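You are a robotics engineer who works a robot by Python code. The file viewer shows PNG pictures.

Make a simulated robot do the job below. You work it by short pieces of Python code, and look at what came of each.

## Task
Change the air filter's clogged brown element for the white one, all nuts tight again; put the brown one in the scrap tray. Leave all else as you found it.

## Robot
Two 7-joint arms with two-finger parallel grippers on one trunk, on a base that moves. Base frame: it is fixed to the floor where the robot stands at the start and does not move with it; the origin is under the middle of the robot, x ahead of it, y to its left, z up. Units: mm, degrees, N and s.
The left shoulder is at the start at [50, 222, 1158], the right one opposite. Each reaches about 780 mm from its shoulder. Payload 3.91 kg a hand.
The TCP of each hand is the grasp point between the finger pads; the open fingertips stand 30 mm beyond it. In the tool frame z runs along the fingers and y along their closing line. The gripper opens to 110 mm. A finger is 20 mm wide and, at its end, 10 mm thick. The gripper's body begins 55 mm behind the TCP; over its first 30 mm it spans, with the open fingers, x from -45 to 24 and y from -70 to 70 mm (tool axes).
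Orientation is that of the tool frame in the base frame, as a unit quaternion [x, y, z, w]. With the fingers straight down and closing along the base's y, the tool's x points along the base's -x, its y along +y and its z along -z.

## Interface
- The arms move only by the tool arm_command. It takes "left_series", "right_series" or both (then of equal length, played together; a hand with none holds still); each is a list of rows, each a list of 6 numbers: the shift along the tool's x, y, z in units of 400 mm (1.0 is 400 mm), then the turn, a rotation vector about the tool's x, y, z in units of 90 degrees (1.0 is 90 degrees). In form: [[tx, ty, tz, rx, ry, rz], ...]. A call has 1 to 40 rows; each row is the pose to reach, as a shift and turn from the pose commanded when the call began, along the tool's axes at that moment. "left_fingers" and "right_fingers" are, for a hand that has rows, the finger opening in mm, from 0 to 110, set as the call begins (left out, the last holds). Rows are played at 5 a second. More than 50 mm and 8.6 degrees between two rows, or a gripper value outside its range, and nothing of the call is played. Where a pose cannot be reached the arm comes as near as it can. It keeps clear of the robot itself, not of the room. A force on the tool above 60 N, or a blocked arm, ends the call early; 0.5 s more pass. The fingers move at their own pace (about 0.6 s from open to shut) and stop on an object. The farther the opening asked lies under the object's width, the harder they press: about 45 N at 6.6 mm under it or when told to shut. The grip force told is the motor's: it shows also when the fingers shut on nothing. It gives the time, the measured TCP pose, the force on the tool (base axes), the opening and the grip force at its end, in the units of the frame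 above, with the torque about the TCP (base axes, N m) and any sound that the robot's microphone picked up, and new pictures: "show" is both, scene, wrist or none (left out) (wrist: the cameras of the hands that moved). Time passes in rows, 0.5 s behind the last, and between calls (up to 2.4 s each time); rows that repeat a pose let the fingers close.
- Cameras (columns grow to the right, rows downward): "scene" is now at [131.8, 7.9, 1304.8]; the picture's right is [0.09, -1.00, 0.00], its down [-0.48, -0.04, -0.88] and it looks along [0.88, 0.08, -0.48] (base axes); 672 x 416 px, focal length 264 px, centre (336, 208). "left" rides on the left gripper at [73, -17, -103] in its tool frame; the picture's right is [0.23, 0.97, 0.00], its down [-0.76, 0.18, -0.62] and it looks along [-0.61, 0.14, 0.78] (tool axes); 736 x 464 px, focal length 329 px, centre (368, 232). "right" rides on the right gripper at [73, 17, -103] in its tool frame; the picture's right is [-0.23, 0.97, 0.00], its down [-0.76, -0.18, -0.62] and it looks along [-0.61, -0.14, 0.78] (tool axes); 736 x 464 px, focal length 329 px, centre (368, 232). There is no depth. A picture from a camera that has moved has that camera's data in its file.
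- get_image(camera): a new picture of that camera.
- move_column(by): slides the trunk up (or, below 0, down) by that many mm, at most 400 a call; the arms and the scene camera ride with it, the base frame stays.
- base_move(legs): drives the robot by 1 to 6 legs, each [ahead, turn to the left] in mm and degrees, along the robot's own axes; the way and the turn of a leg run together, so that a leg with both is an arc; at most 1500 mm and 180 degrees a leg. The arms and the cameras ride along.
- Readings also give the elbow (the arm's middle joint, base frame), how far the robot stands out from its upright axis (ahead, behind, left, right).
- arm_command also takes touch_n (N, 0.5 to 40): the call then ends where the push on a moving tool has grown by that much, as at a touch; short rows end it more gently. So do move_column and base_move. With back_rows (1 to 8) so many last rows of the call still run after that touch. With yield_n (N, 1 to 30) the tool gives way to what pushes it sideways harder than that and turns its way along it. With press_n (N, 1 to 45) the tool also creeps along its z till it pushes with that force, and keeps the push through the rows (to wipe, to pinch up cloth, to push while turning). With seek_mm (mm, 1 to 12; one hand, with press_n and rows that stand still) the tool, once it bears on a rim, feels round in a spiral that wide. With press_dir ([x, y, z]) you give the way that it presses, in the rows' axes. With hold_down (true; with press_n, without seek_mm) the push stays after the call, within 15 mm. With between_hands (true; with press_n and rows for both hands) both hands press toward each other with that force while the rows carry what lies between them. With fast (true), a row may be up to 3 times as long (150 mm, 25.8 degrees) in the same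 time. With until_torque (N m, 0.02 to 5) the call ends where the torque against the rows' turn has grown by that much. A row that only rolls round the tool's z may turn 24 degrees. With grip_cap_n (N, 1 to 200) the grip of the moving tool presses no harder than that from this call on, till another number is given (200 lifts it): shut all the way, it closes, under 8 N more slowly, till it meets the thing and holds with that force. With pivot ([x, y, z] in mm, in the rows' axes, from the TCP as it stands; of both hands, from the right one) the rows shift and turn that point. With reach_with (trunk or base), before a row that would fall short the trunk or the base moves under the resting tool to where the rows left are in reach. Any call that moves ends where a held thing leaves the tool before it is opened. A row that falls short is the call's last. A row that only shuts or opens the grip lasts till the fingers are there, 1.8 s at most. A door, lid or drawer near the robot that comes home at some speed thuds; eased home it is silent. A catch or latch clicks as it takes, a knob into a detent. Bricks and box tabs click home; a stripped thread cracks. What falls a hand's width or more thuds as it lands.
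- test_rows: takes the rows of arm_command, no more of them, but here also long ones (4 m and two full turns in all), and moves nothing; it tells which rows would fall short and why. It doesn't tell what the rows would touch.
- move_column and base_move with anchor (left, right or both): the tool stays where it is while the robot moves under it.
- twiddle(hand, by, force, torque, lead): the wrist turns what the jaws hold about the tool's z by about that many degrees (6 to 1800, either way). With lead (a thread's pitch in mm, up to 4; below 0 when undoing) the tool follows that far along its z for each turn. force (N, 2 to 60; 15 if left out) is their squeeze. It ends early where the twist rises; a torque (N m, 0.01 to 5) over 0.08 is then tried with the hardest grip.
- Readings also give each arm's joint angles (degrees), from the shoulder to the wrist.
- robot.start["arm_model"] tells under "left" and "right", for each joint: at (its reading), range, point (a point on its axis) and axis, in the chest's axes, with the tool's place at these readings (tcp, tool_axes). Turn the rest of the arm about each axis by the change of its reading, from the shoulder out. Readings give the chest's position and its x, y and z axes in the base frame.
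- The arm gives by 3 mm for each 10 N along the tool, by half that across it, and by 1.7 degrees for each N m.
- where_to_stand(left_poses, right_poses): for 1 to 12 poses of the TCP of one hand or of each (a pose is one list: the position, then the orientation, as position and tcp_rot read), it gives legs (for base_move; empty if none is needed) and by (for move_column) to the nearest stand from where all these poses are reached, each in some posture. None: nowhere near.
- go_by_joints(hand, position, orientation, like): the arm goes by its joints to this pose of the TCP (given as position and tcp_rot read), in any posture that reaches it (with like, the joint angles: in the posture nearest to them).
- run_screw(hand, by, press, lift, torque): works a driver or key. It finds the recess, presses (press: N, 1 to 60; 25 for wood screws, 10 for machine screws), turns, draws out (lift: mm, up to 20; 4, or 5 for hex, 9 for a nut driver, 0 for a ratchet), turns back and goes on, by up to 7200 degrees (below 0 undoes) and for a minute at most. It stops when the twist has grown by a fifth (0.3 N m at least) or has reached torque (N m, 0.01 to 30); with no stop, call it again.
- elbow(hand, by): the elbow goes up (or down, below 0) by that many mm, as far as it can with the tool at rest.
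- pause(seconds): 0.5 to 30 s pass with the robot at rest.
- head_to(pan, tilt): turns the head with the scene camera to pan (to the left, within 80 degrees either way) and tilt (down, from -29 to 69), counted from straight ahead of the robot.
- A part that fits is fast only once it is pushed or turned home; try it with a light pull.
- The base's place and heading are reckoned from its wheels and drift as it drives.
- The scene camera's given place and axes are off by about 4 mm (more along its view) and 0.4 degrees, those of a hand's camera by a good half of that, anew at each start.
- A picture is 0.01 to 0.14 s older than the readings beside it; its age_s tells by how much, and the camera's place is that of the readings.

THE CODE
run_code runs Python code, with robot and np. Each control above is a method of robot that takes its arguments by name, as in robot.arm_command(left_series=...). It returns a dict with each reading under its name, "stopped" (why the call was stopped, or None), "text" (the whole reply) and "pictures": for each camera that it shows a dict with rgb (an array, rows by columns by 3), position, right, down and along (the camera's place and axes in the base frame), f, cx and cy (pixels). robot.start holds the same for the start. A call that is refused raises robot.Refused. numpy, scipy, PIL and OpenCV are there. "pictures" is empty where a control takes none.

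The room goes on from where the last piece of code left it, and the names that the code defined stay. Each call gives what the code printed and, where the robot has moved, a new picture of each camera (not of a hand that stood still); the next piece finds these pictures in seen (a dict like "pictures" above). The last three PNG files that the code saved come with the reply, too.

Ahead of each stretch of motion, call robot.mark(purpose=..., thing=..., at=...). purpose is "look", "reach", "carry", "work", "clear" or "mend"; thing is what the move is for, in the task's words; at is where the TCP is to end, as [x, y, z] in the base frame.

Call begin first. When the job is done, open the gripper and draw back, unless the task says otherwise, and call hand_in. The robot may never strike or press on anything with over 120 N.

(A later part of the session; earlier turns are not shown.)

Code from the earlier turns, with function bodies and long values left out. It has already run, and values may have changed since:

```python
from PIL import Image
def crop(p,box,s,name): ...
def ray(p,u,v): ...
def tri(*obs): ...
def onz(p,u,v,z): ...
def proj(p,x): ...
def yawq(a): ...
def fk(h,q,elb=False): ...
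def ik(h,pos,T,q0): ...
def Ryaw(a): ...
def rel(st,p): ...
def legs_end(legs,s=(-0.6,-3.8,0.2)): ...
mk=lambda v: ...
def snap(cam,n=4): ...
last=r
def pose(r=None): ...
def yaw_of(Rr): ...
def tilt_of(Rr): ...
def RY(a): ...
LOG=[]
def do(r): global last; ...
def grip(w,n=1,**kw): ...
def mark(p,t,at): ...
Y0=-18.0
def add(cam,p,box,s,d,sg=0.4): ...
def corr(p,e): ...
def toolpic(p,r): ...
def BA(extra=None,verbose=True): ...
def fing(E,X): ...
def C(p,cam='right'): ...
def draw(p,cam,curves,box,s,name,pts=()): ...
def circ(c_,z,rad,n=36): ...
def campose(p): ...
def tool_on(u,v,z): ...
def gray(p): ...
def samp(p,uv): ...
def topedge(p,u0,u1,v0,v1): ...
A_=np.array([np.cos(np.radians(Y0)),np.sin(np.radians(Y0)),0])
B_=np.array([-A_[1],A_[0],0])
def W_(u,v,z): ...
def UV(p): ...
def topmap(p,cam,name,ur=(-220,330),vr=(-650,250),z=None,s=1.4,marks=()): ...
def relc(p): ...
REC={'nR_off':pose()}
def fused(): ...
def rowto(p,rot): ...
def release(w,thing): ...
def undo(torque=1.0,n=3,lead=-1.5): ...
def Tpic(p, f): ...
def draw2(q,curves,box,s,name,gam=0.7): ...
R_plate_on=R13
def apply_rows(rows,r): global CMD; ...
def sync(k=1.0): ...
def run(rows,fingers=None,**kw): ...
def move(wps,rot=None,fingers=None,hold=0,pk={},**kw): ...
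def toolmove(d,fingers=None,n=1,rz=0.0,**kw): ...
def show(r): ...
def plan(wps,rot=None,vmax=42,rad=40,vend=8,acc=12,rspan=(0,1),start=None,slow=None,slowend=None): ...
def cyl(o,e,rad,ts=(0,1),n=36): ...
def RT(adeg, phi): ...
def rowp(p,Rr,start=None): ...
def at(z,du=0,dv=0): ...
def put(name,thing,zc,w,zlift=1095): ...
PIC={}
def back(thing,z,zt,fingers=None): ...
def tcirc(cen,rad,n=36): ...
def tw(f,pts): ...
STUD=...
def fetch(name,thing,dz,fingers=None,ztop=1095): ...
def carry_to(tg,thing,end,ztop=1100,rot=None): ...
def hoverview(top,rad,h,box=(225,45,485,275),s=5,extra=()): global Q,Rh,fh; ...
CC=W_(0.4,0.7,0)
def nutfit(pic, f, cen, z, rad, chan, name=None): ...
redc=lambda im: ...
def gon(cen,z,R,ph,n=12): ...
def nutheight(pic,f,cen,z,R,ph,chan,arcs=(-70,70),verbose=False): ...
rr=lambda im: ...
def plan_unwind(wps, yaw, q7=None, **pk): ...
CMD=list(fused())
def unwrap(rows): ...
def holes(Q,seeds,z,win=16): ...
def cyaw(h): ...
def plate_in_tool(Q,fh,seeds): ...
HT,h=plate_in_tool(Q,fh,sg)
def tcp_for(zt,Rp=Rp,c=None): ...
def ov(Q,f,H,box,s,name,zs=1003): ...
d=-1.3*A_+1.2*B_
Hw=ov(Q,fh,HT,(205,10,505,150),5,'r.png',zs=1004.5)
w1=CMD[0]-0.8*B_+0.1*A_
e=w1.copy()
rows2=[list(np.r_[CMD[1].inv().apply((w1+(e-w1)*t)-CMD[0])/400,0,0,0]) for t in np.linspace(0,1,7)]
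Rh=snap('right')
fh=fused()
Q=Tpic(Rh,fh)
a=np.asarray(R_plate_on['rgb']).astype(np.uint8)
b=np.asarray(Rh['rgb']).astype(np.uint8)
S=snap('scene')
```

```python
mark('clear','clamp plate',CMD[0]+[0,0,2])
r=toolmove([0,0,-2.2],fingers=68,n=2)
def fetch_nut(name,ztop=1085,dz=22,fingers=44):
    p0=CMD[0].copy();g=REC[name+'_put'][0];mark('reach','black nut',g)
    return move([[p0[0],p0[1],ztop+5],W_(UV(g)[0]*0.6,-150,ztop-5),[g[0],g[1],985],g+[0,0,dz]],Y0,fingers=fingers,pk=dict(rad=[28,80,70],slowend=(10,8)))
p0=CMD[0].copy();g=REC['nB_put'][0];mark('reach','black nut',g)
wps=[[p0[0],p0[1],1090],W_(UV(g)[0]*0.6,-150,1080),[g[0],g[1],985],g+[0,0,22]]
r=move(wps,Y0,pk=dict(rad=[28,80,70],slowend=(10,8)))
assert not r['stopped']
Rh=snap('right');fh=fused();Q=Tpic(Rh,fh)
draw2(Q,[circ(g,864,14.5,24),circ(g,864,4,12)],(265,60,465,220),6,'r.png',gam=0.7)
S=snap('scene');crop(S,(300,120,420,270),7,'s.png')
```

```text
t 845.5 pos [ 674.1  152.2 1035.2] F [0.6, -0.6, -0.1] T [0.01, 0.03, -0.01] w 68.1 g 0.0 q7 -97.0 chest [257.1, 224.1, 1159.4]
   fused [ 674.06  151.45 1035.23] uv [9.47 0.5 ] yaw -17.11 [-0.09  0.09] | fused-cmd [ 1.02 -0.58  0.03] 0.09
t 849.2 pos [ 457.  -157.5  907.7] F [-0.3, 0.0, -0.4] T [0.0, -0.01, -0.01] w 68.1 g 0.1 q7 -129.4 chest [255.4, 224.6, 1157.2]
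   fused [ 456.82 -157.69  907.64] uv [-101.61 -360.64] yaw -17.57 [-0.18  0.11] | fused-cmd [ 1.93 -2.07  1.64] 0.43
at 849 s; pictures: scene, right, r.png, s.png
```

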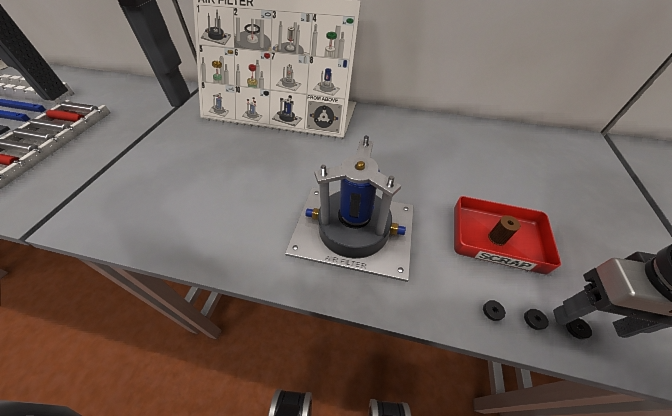

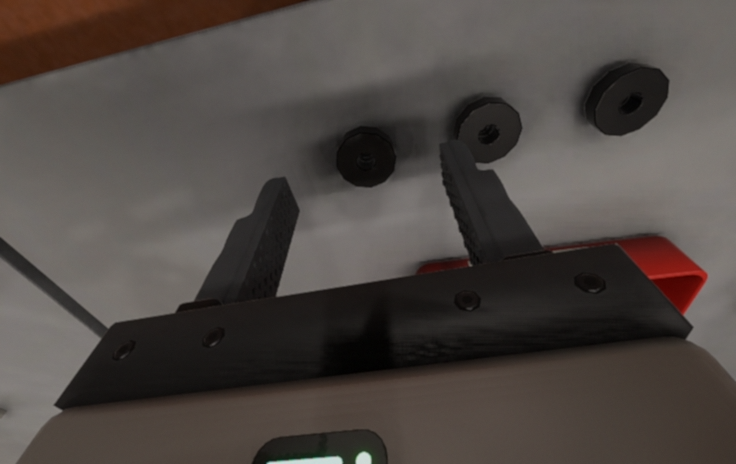

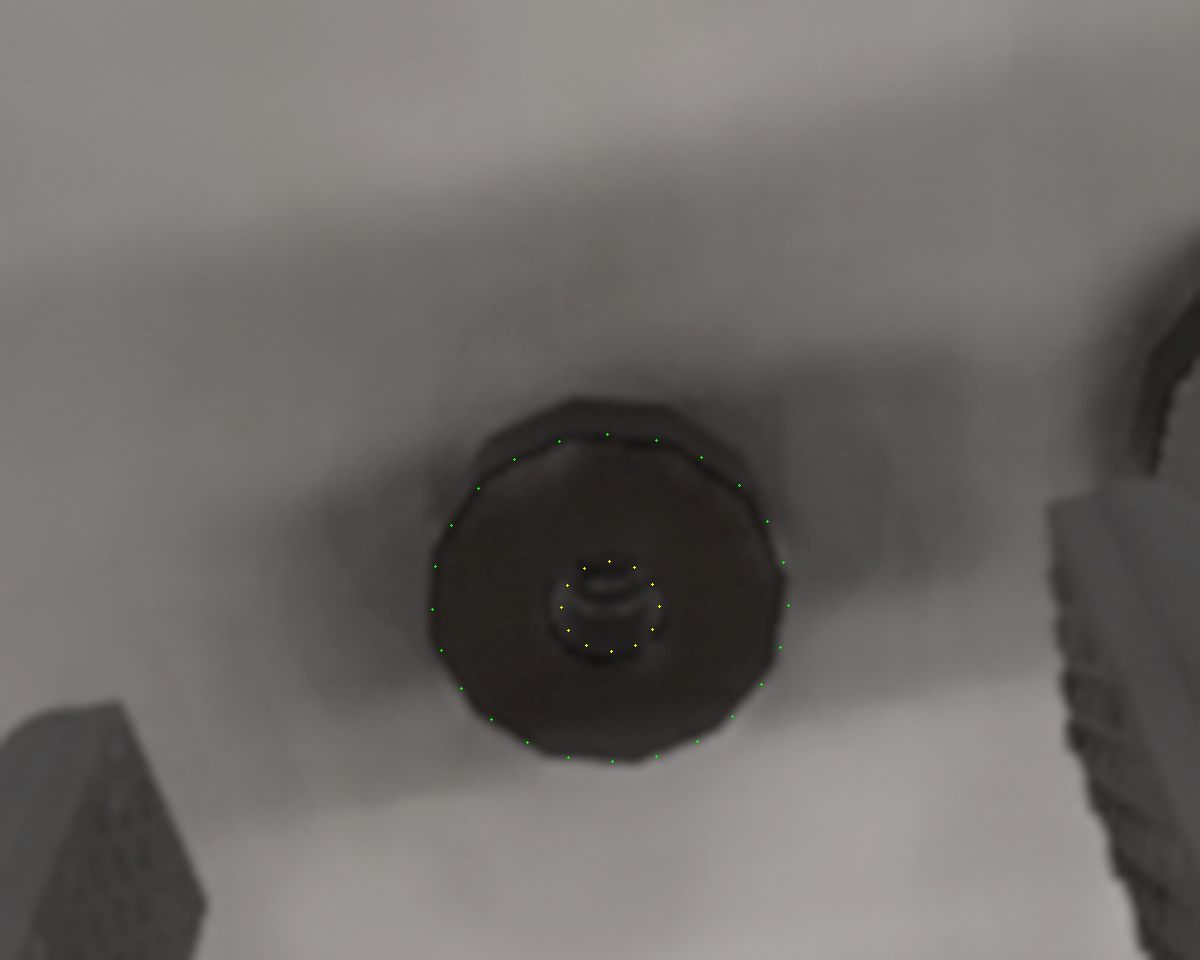

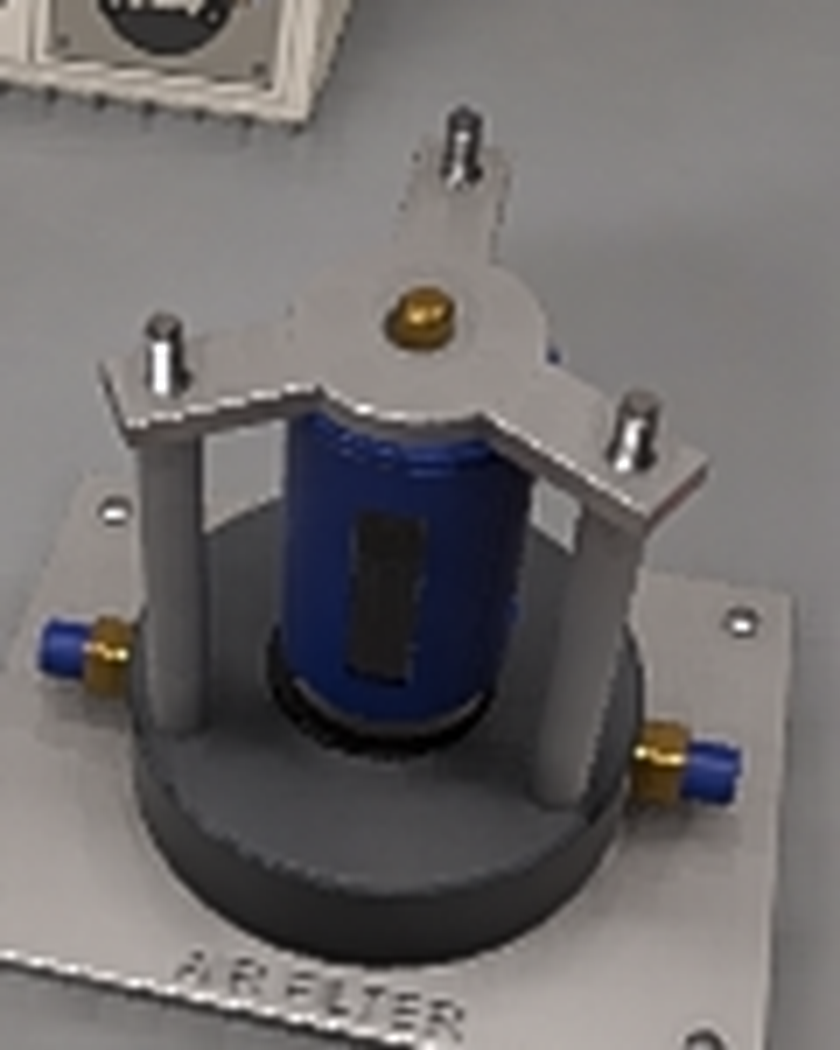

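```python
def nutfit(Q,c0,z,R=14.3):
    # centre of the nut's top face from its far and side outline
    im=np.asarray(Q['rgb']).astype(float).mean(2)
    from scipy.ndimage import map_coordinates
    cam=Q['position'];pts=[]
    tow=np.arctan2(cam[1]-c0[1],cam[0]-c0[0])
    for a in tow+np.radians(np.arange(95,266,5)):
        rs=np.arange(R-4,R+4,0.1);P=[np.array([c0[0]+r_*np.cos(a),c0[1]+r_*np.sin(a),z]) for r_ in rs]
        uv=np.array([proj(Q,p) for p in P]);val=map_coordinates(im,[uv[:,1]-0.5,uv[:,0]-0.5],order=1)
        gr=np.convolve(np.gradient(val),np.ones(7)/7,'same');i=np.argmax(gr[5:-5])+5;pts.append(P[i][:2])
    pts=np.array(pts)
    from scipy.optimize import least_squares
    s=least_squares(lambda x:np.linalg.norm(pts-x[:2],axis=1)-x[2],[c0[0],c0[1],R],loss='soft_l1',f_scale=0.3)
    return s.x
nf=nutfit(Q,g,864);print(nf)
tgt=np.r_[nf[:2],884.6]
d=tgt-fh[0];d[2]+=1.0;d[:2]*=0.9
e=CMD[0]+d
r=move([[e[0],e[1],e[2]+14],e],None,fingers=38,pk=dict(vmax=10,rad=4,slowend=(5,5)))
Rh=snap('right');fh=fused();Q=Tpic(Rh,fh)
nf=nutfit(Q,tgt,864);print(nf,fh[1].inv().apply(np.r_[nf[:2],864]-fh[0]))
draw2(Q,[tw(fh,tcirc(fh[0][2]-864,14.5)),tw(fh,tcirc(fh[0][2]-864,4,12))],(265,100,465,260),6,'r.png',gam=0.7)
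```

```text
[ 454.76 -155.95   14.65]
t 850.3 pos [ 454.5 -155.1  884.9] F [-0.9, 0.0, 0.3] T [0.01, 0.0, 0.0] w 38.0 g 0.1 q7 -127.7 chest [255.4, 224.6, 1157.2]
   fused [ 453.79 -155.07  884.26] uv [-105.3  -359.08] yaw -17.94 [-0.11  0.1 ] | fused-cmd [ 0.76 -1.01  0.3 ] 0.06
[ 453.77 -155.37   14.62] [-0.12 -0.31 20.26]
at 850 s; pictures: scene, right, r.png
```

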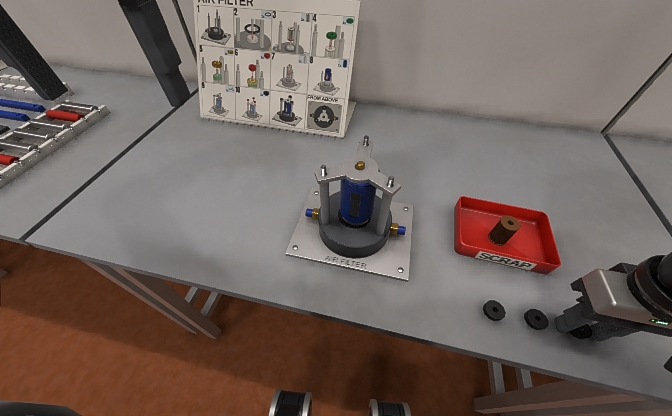

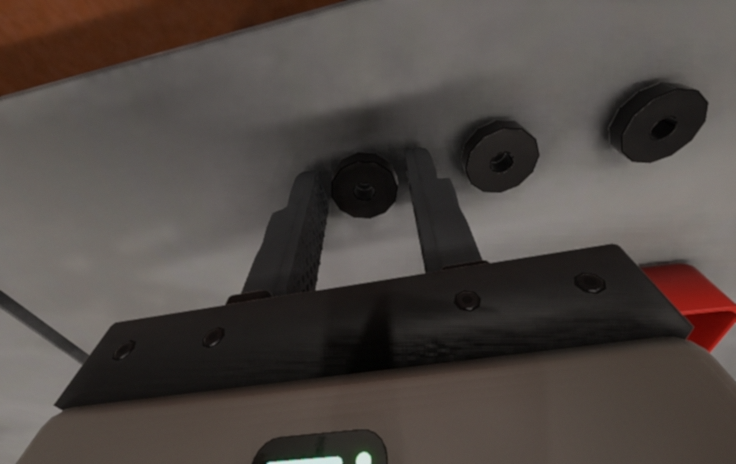

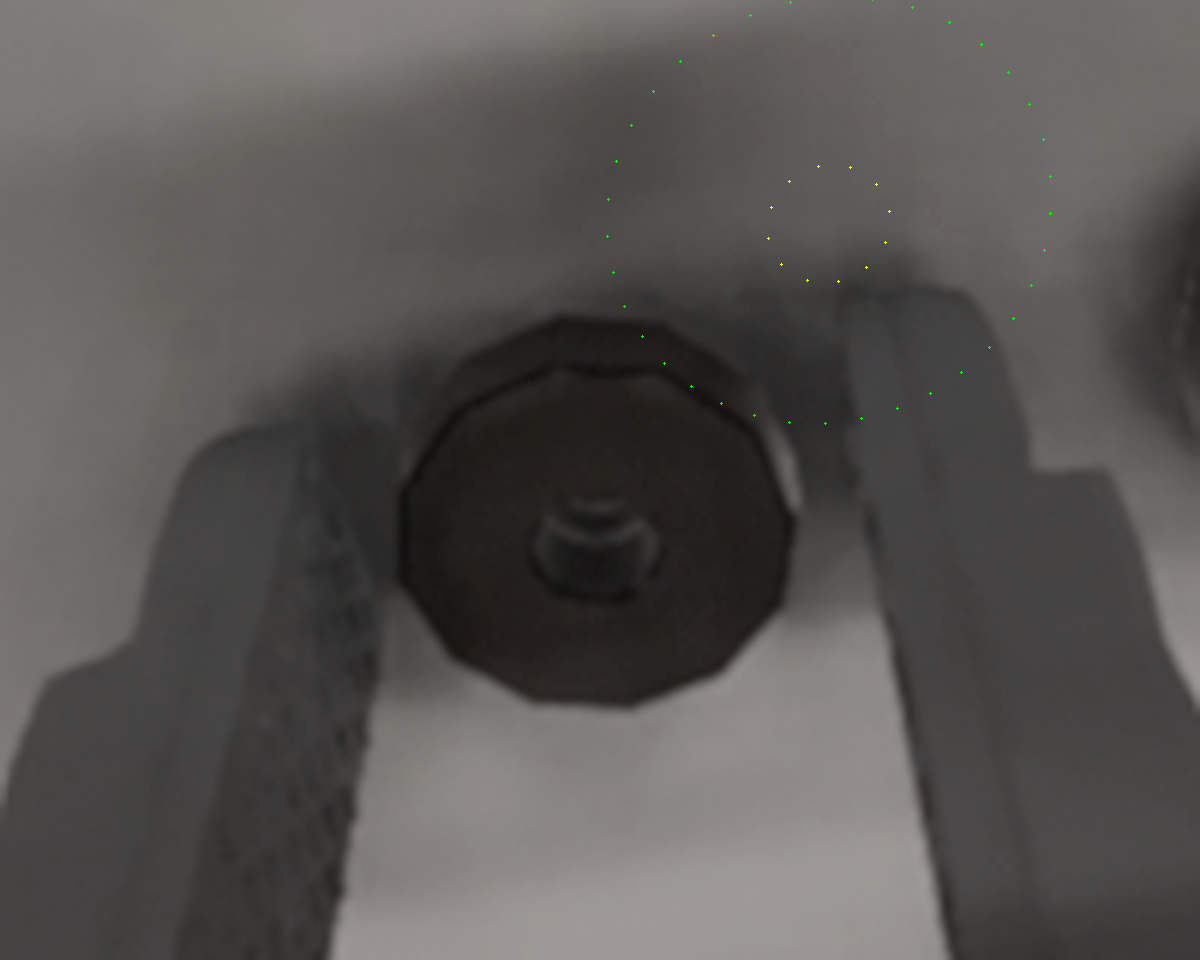

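```python
r=grip(15)
Rh=snap('right');fh=fused();Q=Tpic(Rh,fh)
ZN=fh[0][2]-864
nf=nutfit(Q,fh[0],864);NT=fh[1].inv().apply(np.r_[nf[:2],864]-fh[0]);print(nf,NT)
PIC['nB_pick']=Rh
draw2(Q,[tw(fh,tcirc(np.array([0,0,ZN]),14.5)),tw(fh,tcirc(np.array([0,0,ZN]),4,12))],(265,100,465,260),6,'r.png',gam=0.7)
assert 26<last['right_opening']<31 if 'right_opening' in last else True
print([k for k in last.keys()])
```

```text
t 850.8 pos [ 454.5 -155.1  884.8] F [-0.3, 0.4, 0.1] T [-0.03, 0.02, -0.02] w 28.5 g 45.1 q7 -127.7 chest [255.4, 224.6, 1157.2]
   > right_mean force: [-0.54, -0.12, 0.32]
[ 453.95 -155.08   14.56] [-0.21  0.02 20.15]
['stopped', 'text', 'time', 'left_position', 'left_tcp_rot', 'left_wrist_force', 'left_mean force', 'left_torque', 'left_grip_width', 'left_grasp_force', 'left_joint angles', 'left_elbow', 'right_position', 'right_tcp_rot', 'right_wrist_force', 'right_mean force', 'right_torque', 'right_grip_width', 'right_grasp_force', 'right_joint angles', 'right_elbow', "right joints allow a turn about the tool's z of", 'trunk travel left (down, up)', 'robot x, y, heading', 'stands out', 'chest position', 'chest axes', 'head pan, tilt', 'pictures']
at 851 s; pictures: scene, right, r.png
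```

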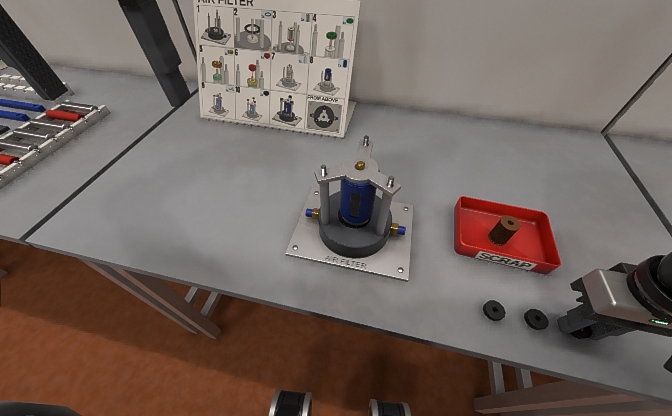

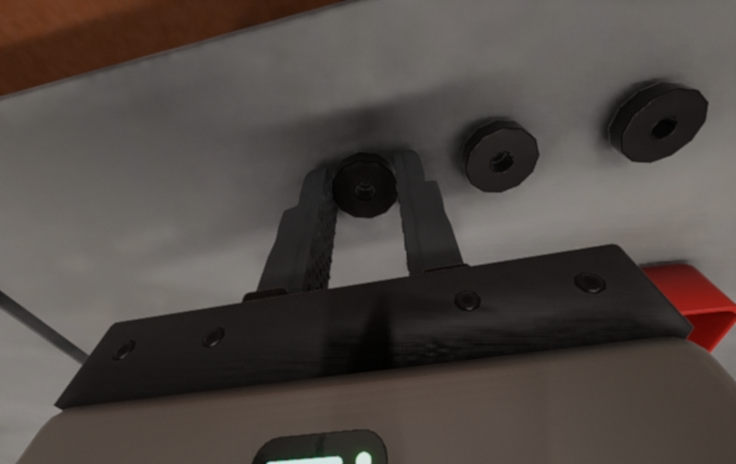

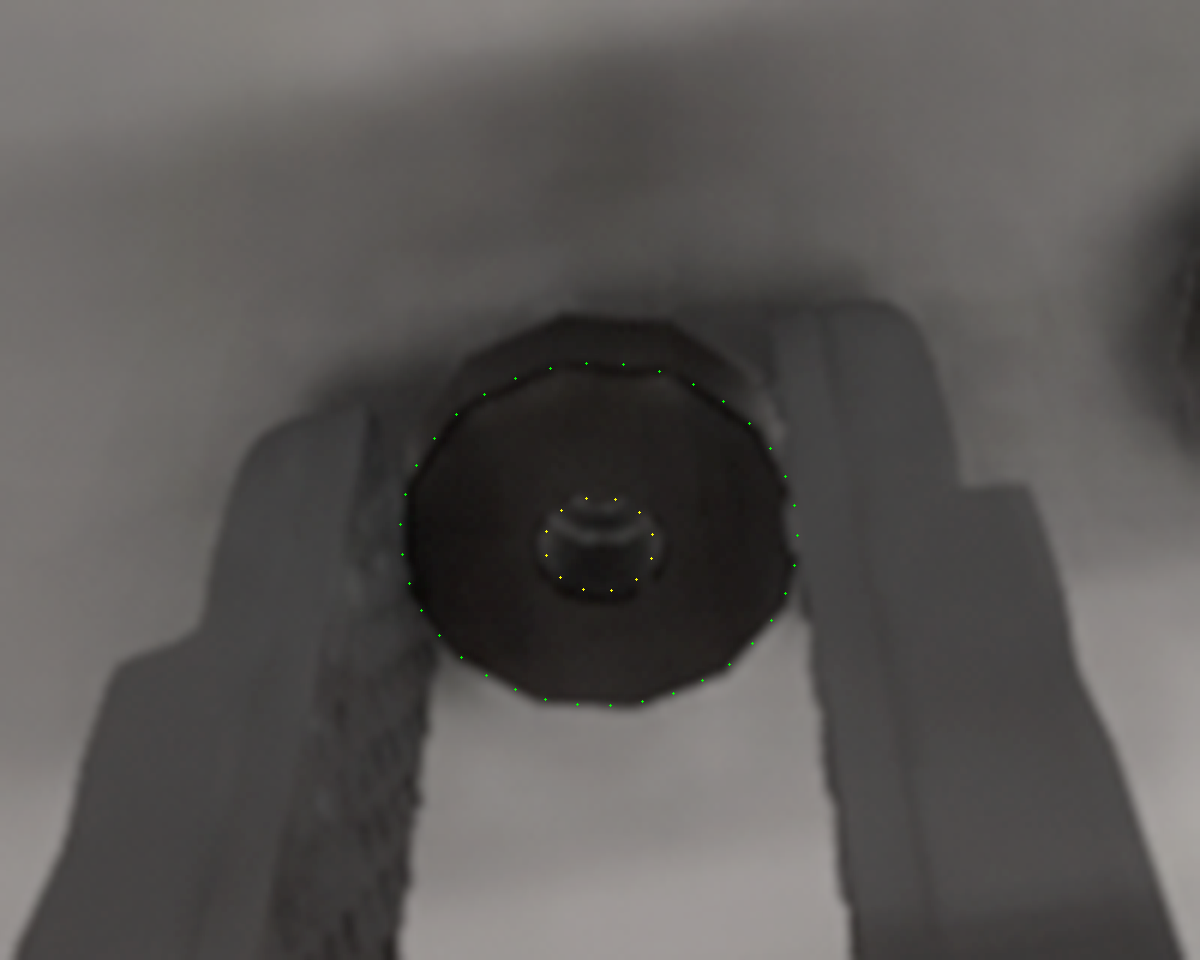

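```python
def carry_nut(st,zh=1069,bias=(1.0,-0.8,0)):
    p0=CMD[0].copy();tg=STUD[st].copy()-np.array(bias)-RY(Y0).apply([NT[0],NT[1],0]);tg[2]=zh
    end=STUD[st].copy();end[2]=1060;mark('carry','black nut',end)
    r=move([[p0[0],p0[1],1092],[tg[0],tg[1],1092],tg],Y0,pk=dict(vmax=38,acc=9,rad=[150,20],slowend=(10,5),slow=(5,8)))
    assert not r['stopped']
def nutview(box=(215,0,515,250),s=5):
    global Rh,fh,Q
    Rh=snap('right');fh=fused();Q=Tpic(Rh,fh)
    cur=[tw(fh,tcirc(NT,14.5)),np.vstack([circ(v,1028.7,3.3,14) for v in STUD.values()]),np.vstack([circ(v,1012.6,4.0,14) for v in STUD.values()]),circ(CC-0.9*B_,1020,5,16)]
    draw2(Q,cur,box,s,'r.png',gam=0.75)
carry_nut('sB');nutview()
print(fh[0]+fh[1].apply(NT)-STUD['sB'])
S=snap('scene');crop(S,(310,100,420,200),9,'s.png')
```

```text
t 855.5 pos [ 717.5  138.3 1069.9] F [-0.8, -0.2, -1.0] T [-0.03, 0.01, -0.02] w 28.5 g 45.0 q7 -105.7 chest [256.2, 225.8, 1161.2]
   fused [ 717.01  137.99 1070.1 ] uv [54.47  0.97] yaw -17.97 [-0.12  0.09] | fused-cmd [ 0.48 -0.07  1.1 ] 0.03
[-0.56  0.76 21.25]
at 855 s; pictures: scene, right, r.png, s.png
```

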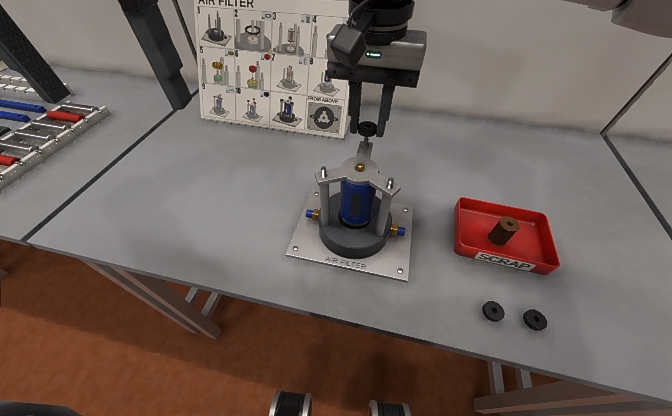

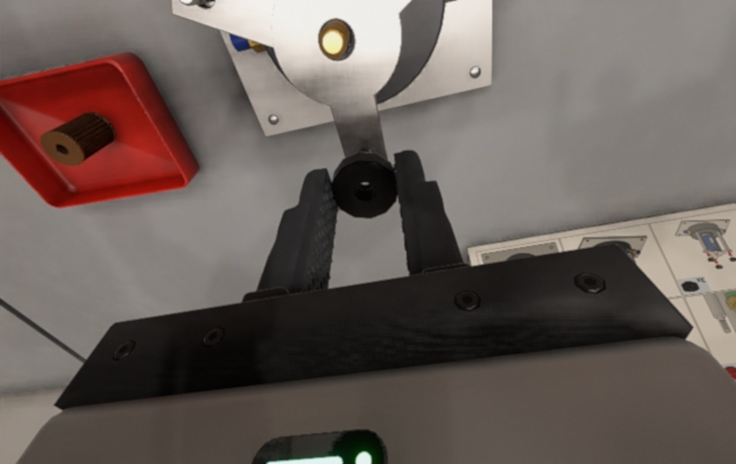

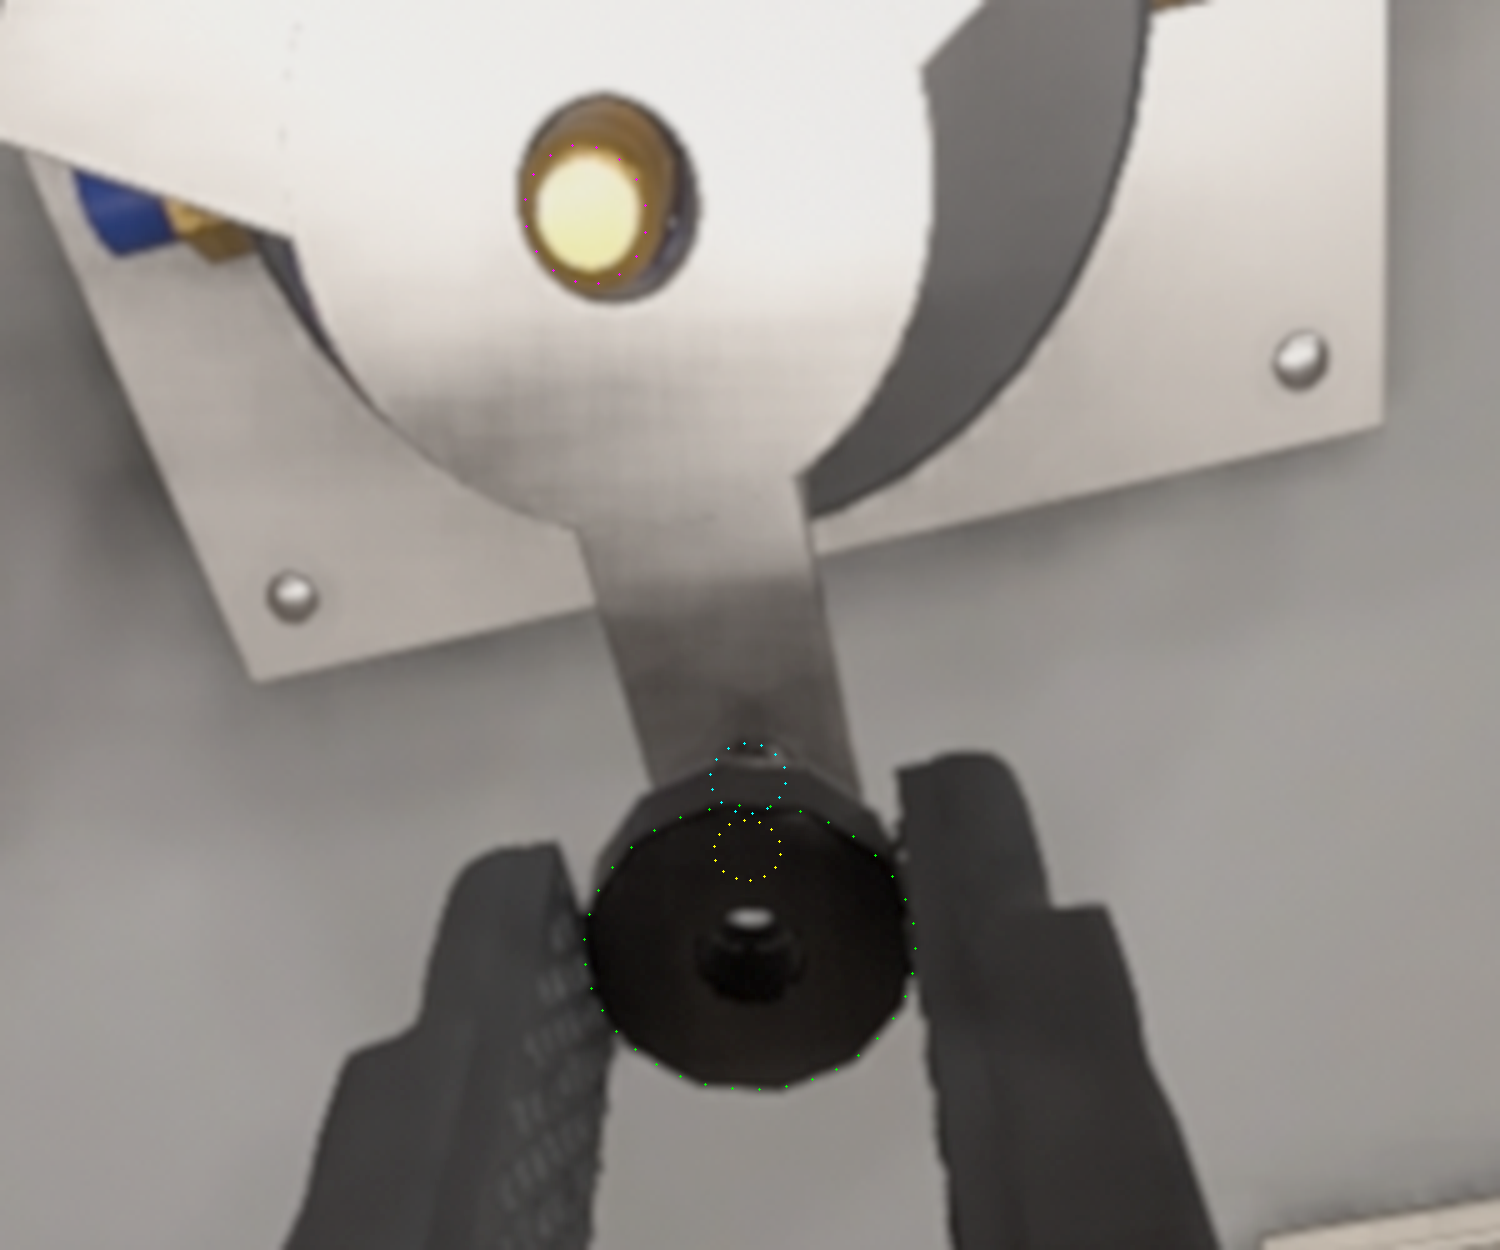

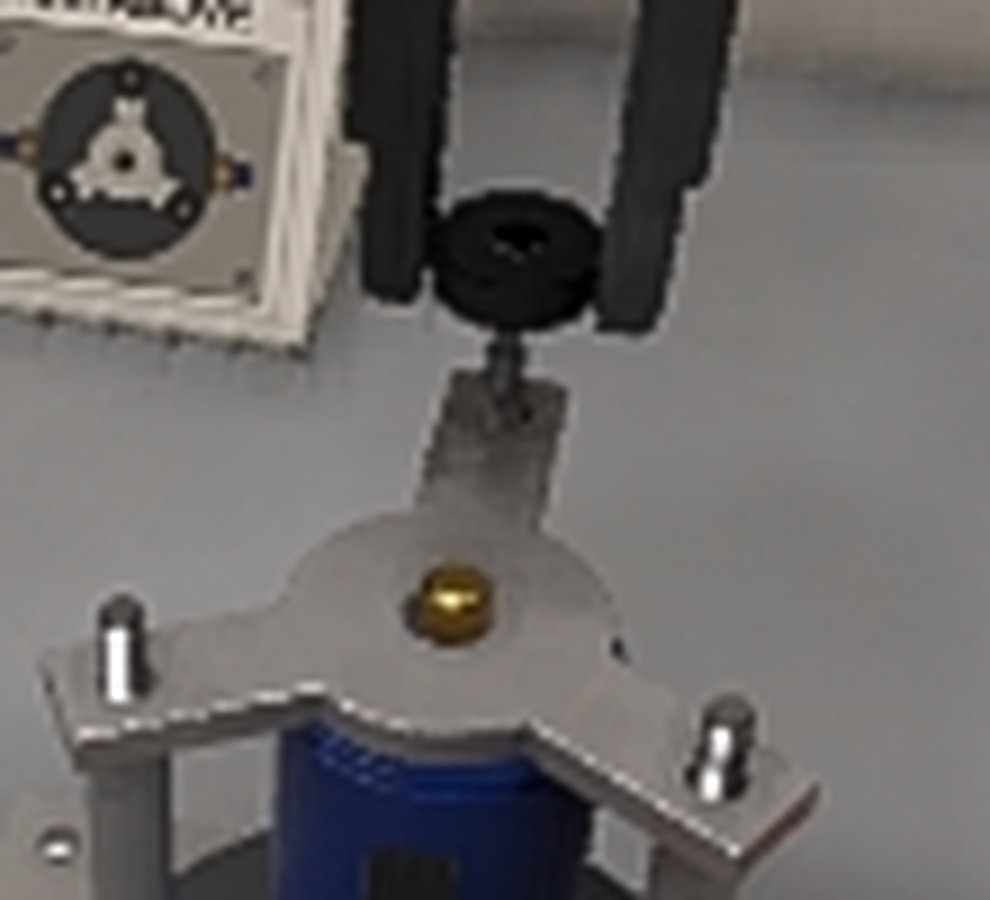

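```python
def lower_nut(st,extra=(0,0,0),k=0.8):
    global CMD
    off=STUD[st]+np.array(extra)-(fh[0]+fh[1].apply(NT));off[2]=0
    w1=CMD[0]+k*off;w1[2]=1065;e=w1.copy();e[2]=1050
    r=move([w1,e],None,pk=dict(vmax=2.5,vend=2.5,rad=1),touch_n=4)
    nutview(box=(265,60,465,240),s=6)
    print('nut top',fh[0][2]-NT[2],'off',fh[0]+fh[1].apply(NT)-STUD[st])
    return r
r=lower_nut('sB')
S=snap('scene');crop(S,(310,100,420,200),9,'s.png')
```

```text
t 857.5 pos [ 719.   137.4 1051.7] F [-1.1, 0.6, 0.1] T [0.01, -0.02, 0.0] w 28.6 g 44.7 q7 -105.3 chest [256.3, 226.0, 1161.2]
   fused [ 718.36  136.9  1051.32] uv [56.1   0.35] yaw -17.97 [-0.17  0.16] | fused-cmd [ 1.4  -0.56  1.32] 0.03
nut top 1031.1659251974224 off [ 0.78 -0.31  2.47]
at 857 s; pictures: scene, right, r.png, s.png
```

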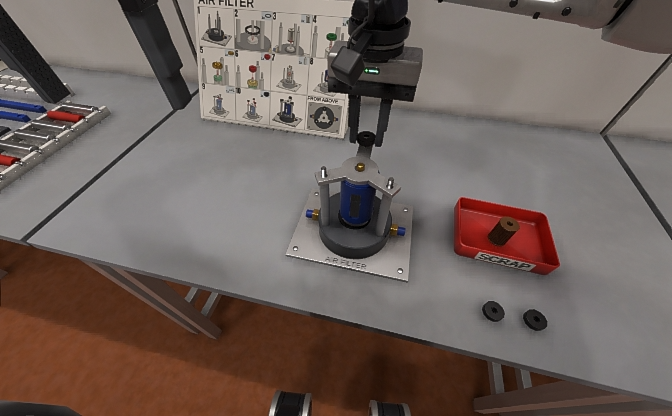

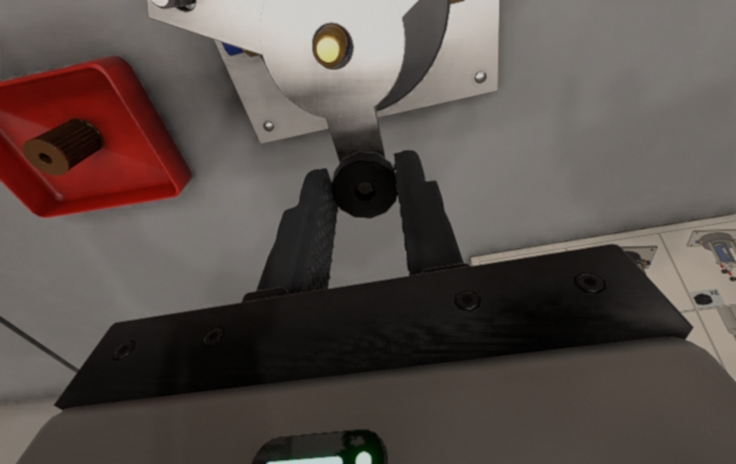

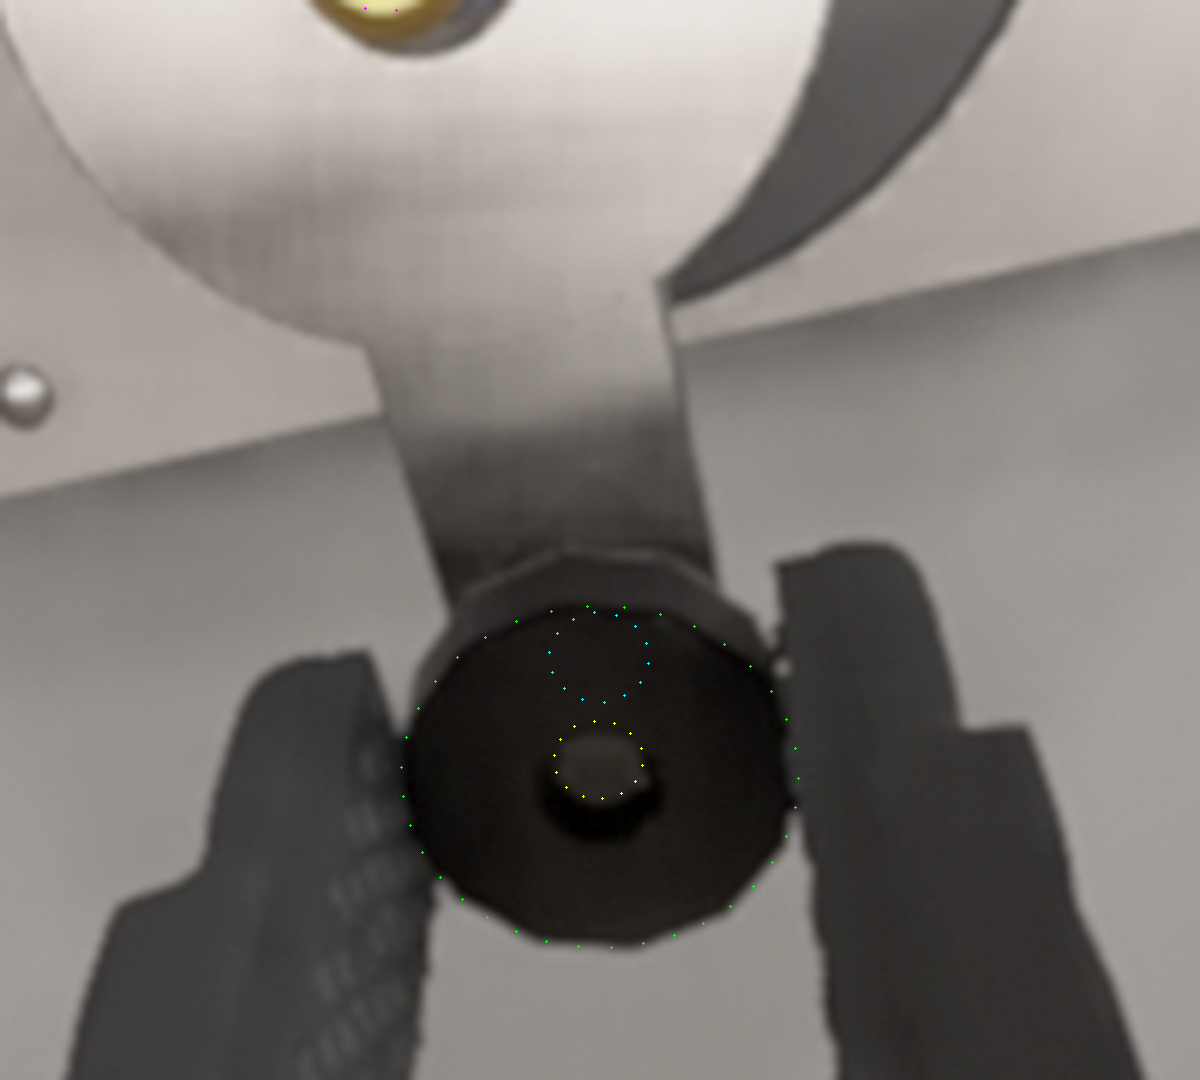

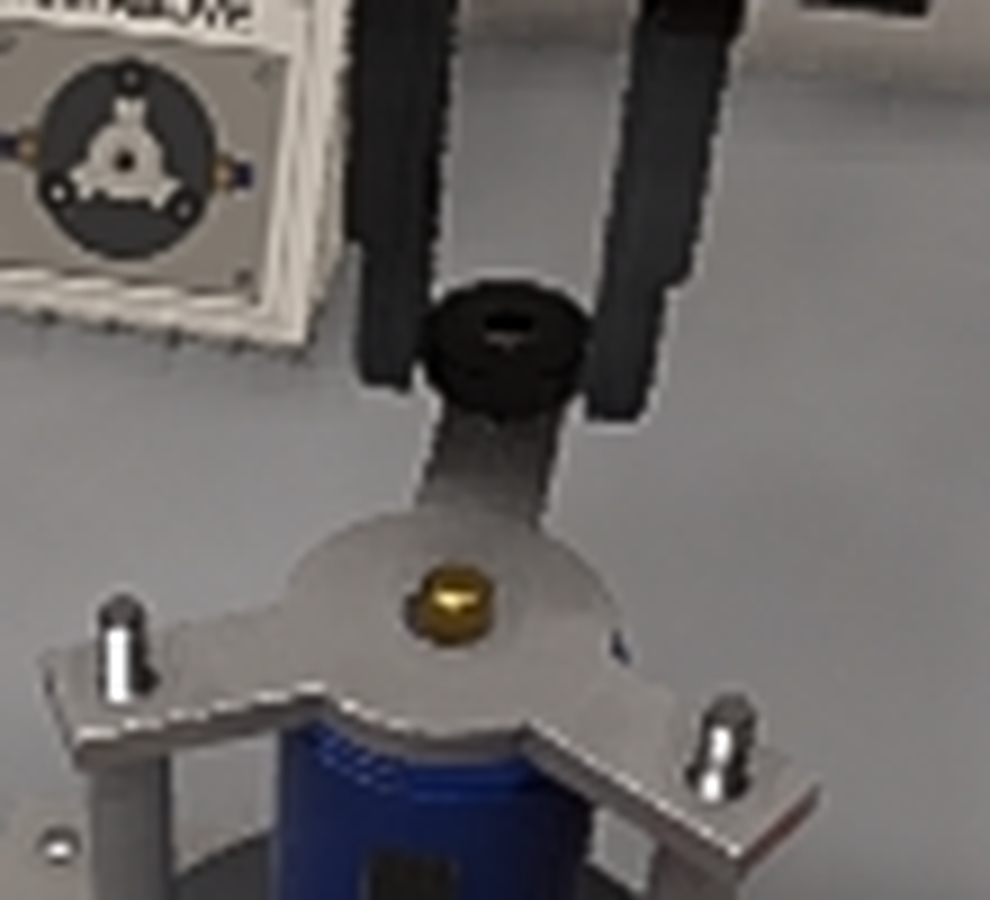

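```python
e=CMD[0]-0.3*A_;e[2]-=4
r=move([e],None,pk=dict(vmax=1.0,vend=1.0),touch_n=3)
fh=fused();print('nut top',fh[0][2]-NT[2])
for L in LOG:
    if 'twist' in str(L.get('stopped')) or 'rolled' in L['text']:
        print(L['time'],L['stopped'],np.round(L['right_position'],1),[l for l in L['text'].split('\n') if 'roll' in l or 'twist' in l][:2])
```

```text
t 858.5 pos [ 719.   137.5 1051.7] F [-1.9, 0.4, 0.6] T [0.02, 0.02, 0.02] w 28.5 g 45.0 q7 -105.4 chest [255.8, 225.8, 1161.2]
   > stopped in row 3 (right hand): the force on the tool changed by as much as was asked; the commanded pose now lies on the row's line, as far along as the tool got
   fused [ 718.39  136.96 1051.31] uv [56.1   0.42] yaw -17.97 [-0.18  0.14] | fused-cmd [ 1.42 -0.49  1.31] 0.03
nut top 1031.1608137610065
41.7 None [ 625.2  116.9 1047.7] ['fingers rolled: -360.0']
114.0 None [ 624.3  119.4 1051.7] ['fingers rolled: -960.0']
130.5 it has come off its thread and is still held [ 626.1  118.2 1056.5] ['fingers rolled: -180.0']
209.8 None [ 655.2  209.3 1050.5] ['fingers rolled: -960.0']
251.8 it has come off its thread and is still held [ 655.8  208.2 1057.1] ['fingers rolled: -540.0']
330.4 None [ 719.5  137.8 1048.9] ['fingers rolled: -940.0']
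372.4 it has come off its thread and is still held [ 718.9  137.7 1056. ] ['fingers rolled: -540.0']
520.3 None [ 667.3  154.6 1010. ] ['fingers rolled: -960.0']
562.1 it has come off its thread and is still held [ 665.7  153.8 1015.6] ['fingers rolled: -530.0']
738.9 None [ 668.2  153.8 1009.5] ['fingers rolled: 1180.0']
783.9 the twist at the wrist rose to the torque asked for [ 666.2  154.6 1008.6] ['fingers rolled: 500.0', 'stopped: the twist at the wrist rose to the torque asked for']
at 858 s; pictures: scene
```

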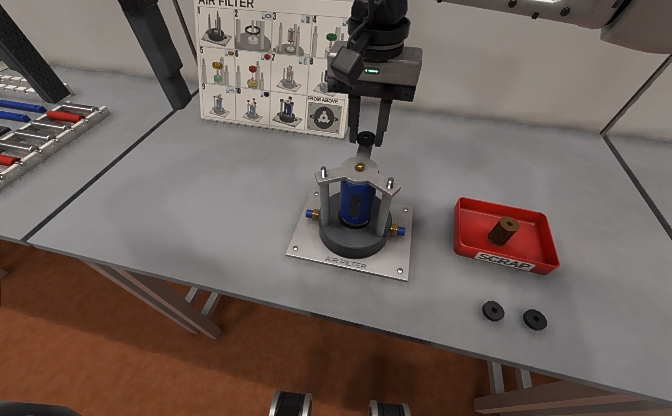

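```python
end=STUD['sB'].copy();end[2]=1045.5
mark('work','black nut',end)
r=do(robot.twiddle(hand='right',by=1800,lead=1.5,force=20,torque=0.6))
print([l for l in r['text'].split('\n') if 'roll' in l or 'twist' in l])
CMD=list(fused());fh=fused();print(fh[0],yaw_of(fh[1]),tilt_of(fh[1]))
Rh=snap('right');Q=Tpic(Rh,fh)
draw2(Q,[circ(STUD['sB'],1028.7,3.3,14),circ(STUD['sB'],1026,14.5,24)],(265,100,465,260),6,'r.png',gam=0.6)
S=snap('scene');crop(S,(310,100,420,200),9,'s.png')
```

```text
t 918.3 pos [ 720.   137.5 1048. ] F [-0.2, 0.5, -0.1] T [-0.03, 0.01, -0.01] w 45.2 g 0.1 q7 172.7 chest [256.2, 225.8, 1161.2]
   > right_mean force: [0.24, 0.0, 0.11]
   > fingers rolled: 1180.0
   > strokes: 7
['fingers rolled: 1180.0']
[ 718.83  137.46 1048.17] 64.0927903233526 [ 0.37 -0.09]
at 918 s; pictures: scene, right, r.png, s.png
```

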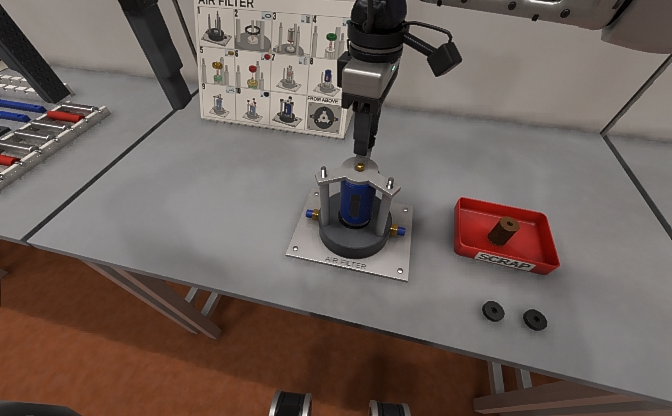

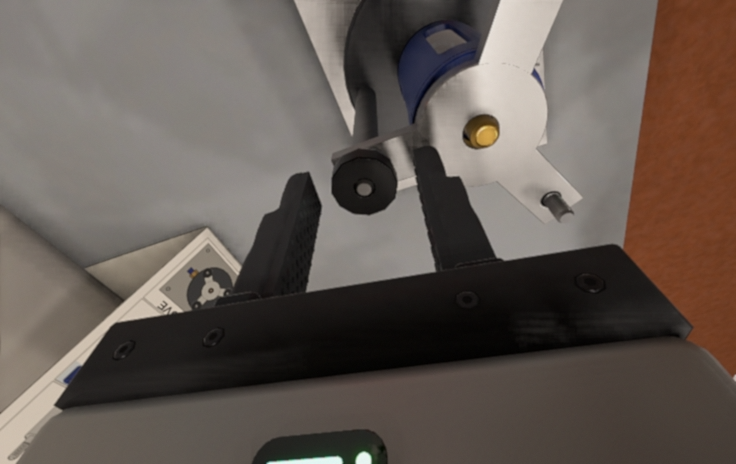

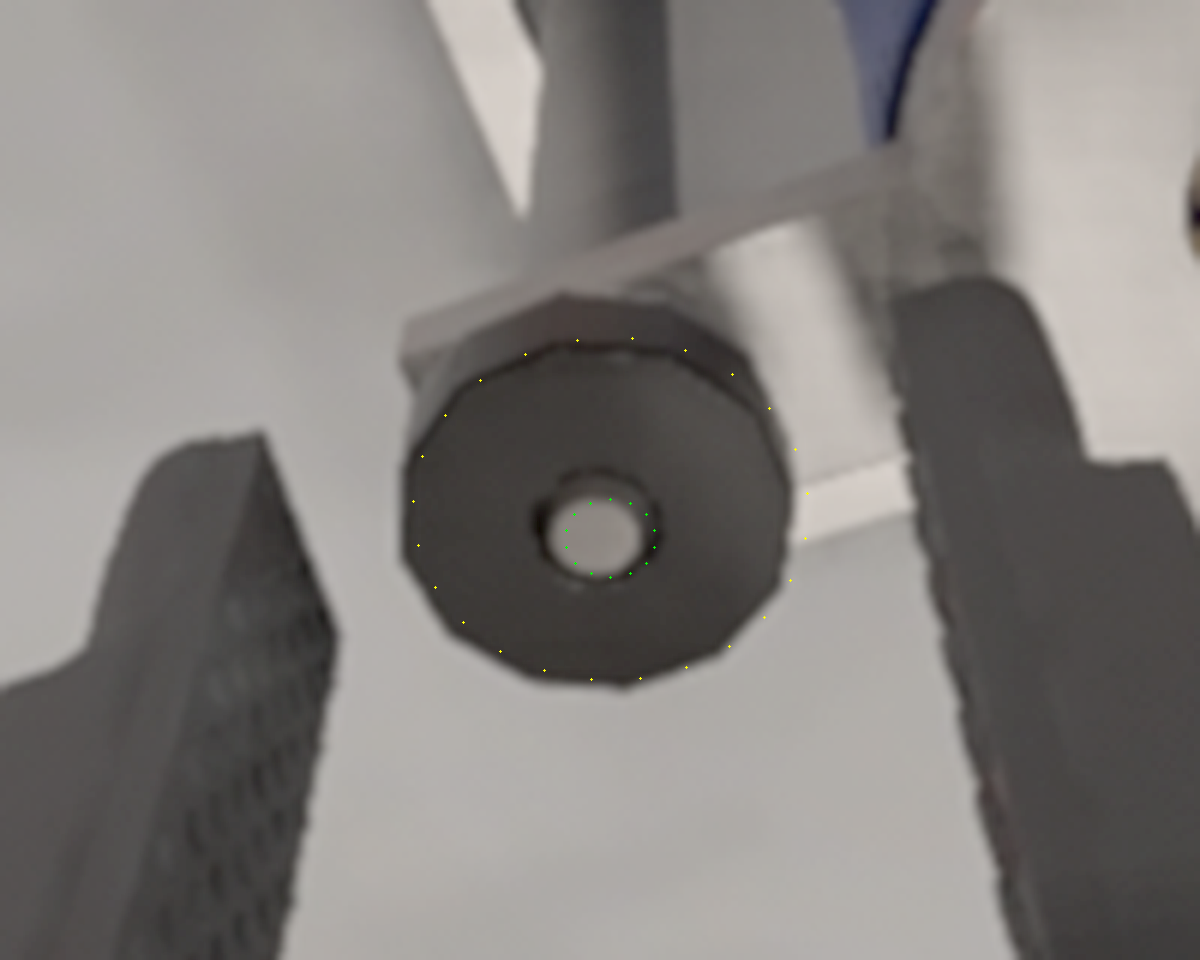

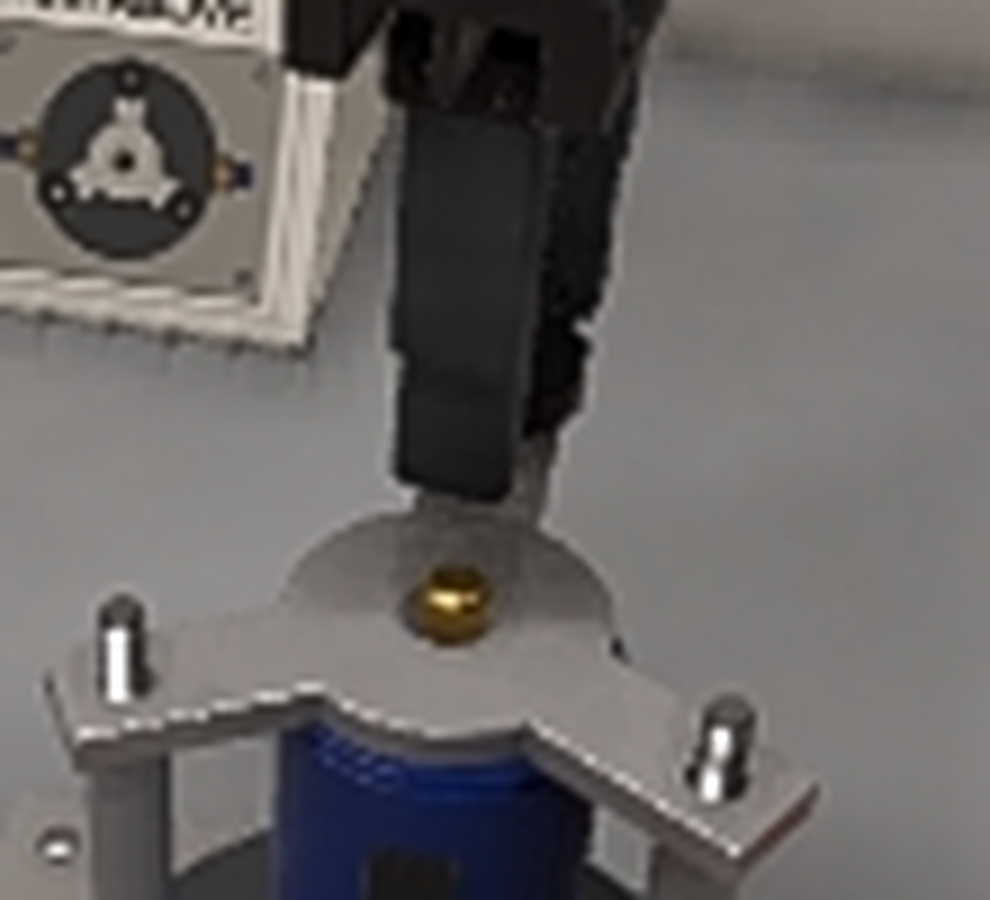

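```python
r=do(robot.twiddle(hand='right',by=900,lead=1.5,force=20,torque=0.6))
print([l for l in r['text'].split('\n') if 'roll' in l or 'twist' in l])
CMD=list(fused());fh=fused();print(fh[0],yaw_of(fh[1]),tilt_of(fh[1]))
Rh=snap('right');Q=Tpic(Rh,fh)
draw2(Q,[circ(STUD['sB'],1028.7,3.3,14),circ(STUD['sB'],1025,14.5,24)],(265,100,465,260),6,'r.png',gam=0.6)
S=snap('scene');crop(S,(310,100,420,200),9,'s.png')
```

```text
t 981.8 pos [ 718.7  138.4 1046.6] F [0.0, 0.3, 0.2] T [-0.02, 0.02, 0.0] w 45.0 g 0.0 q7 153.1 chest [256.2, 225.8, 1161.2]
   > right_mean force: [0.11, 0.02, 0.18]
   > fingers rolled: 880.0
   > strokes: 6
['fingers rolled: 880.0']
[ 718.36  138.37 1046.66] 84.70546191966602 [ 0.11 -0.22]
at 982 s; pictures: scene, right, r.png, s.png
```

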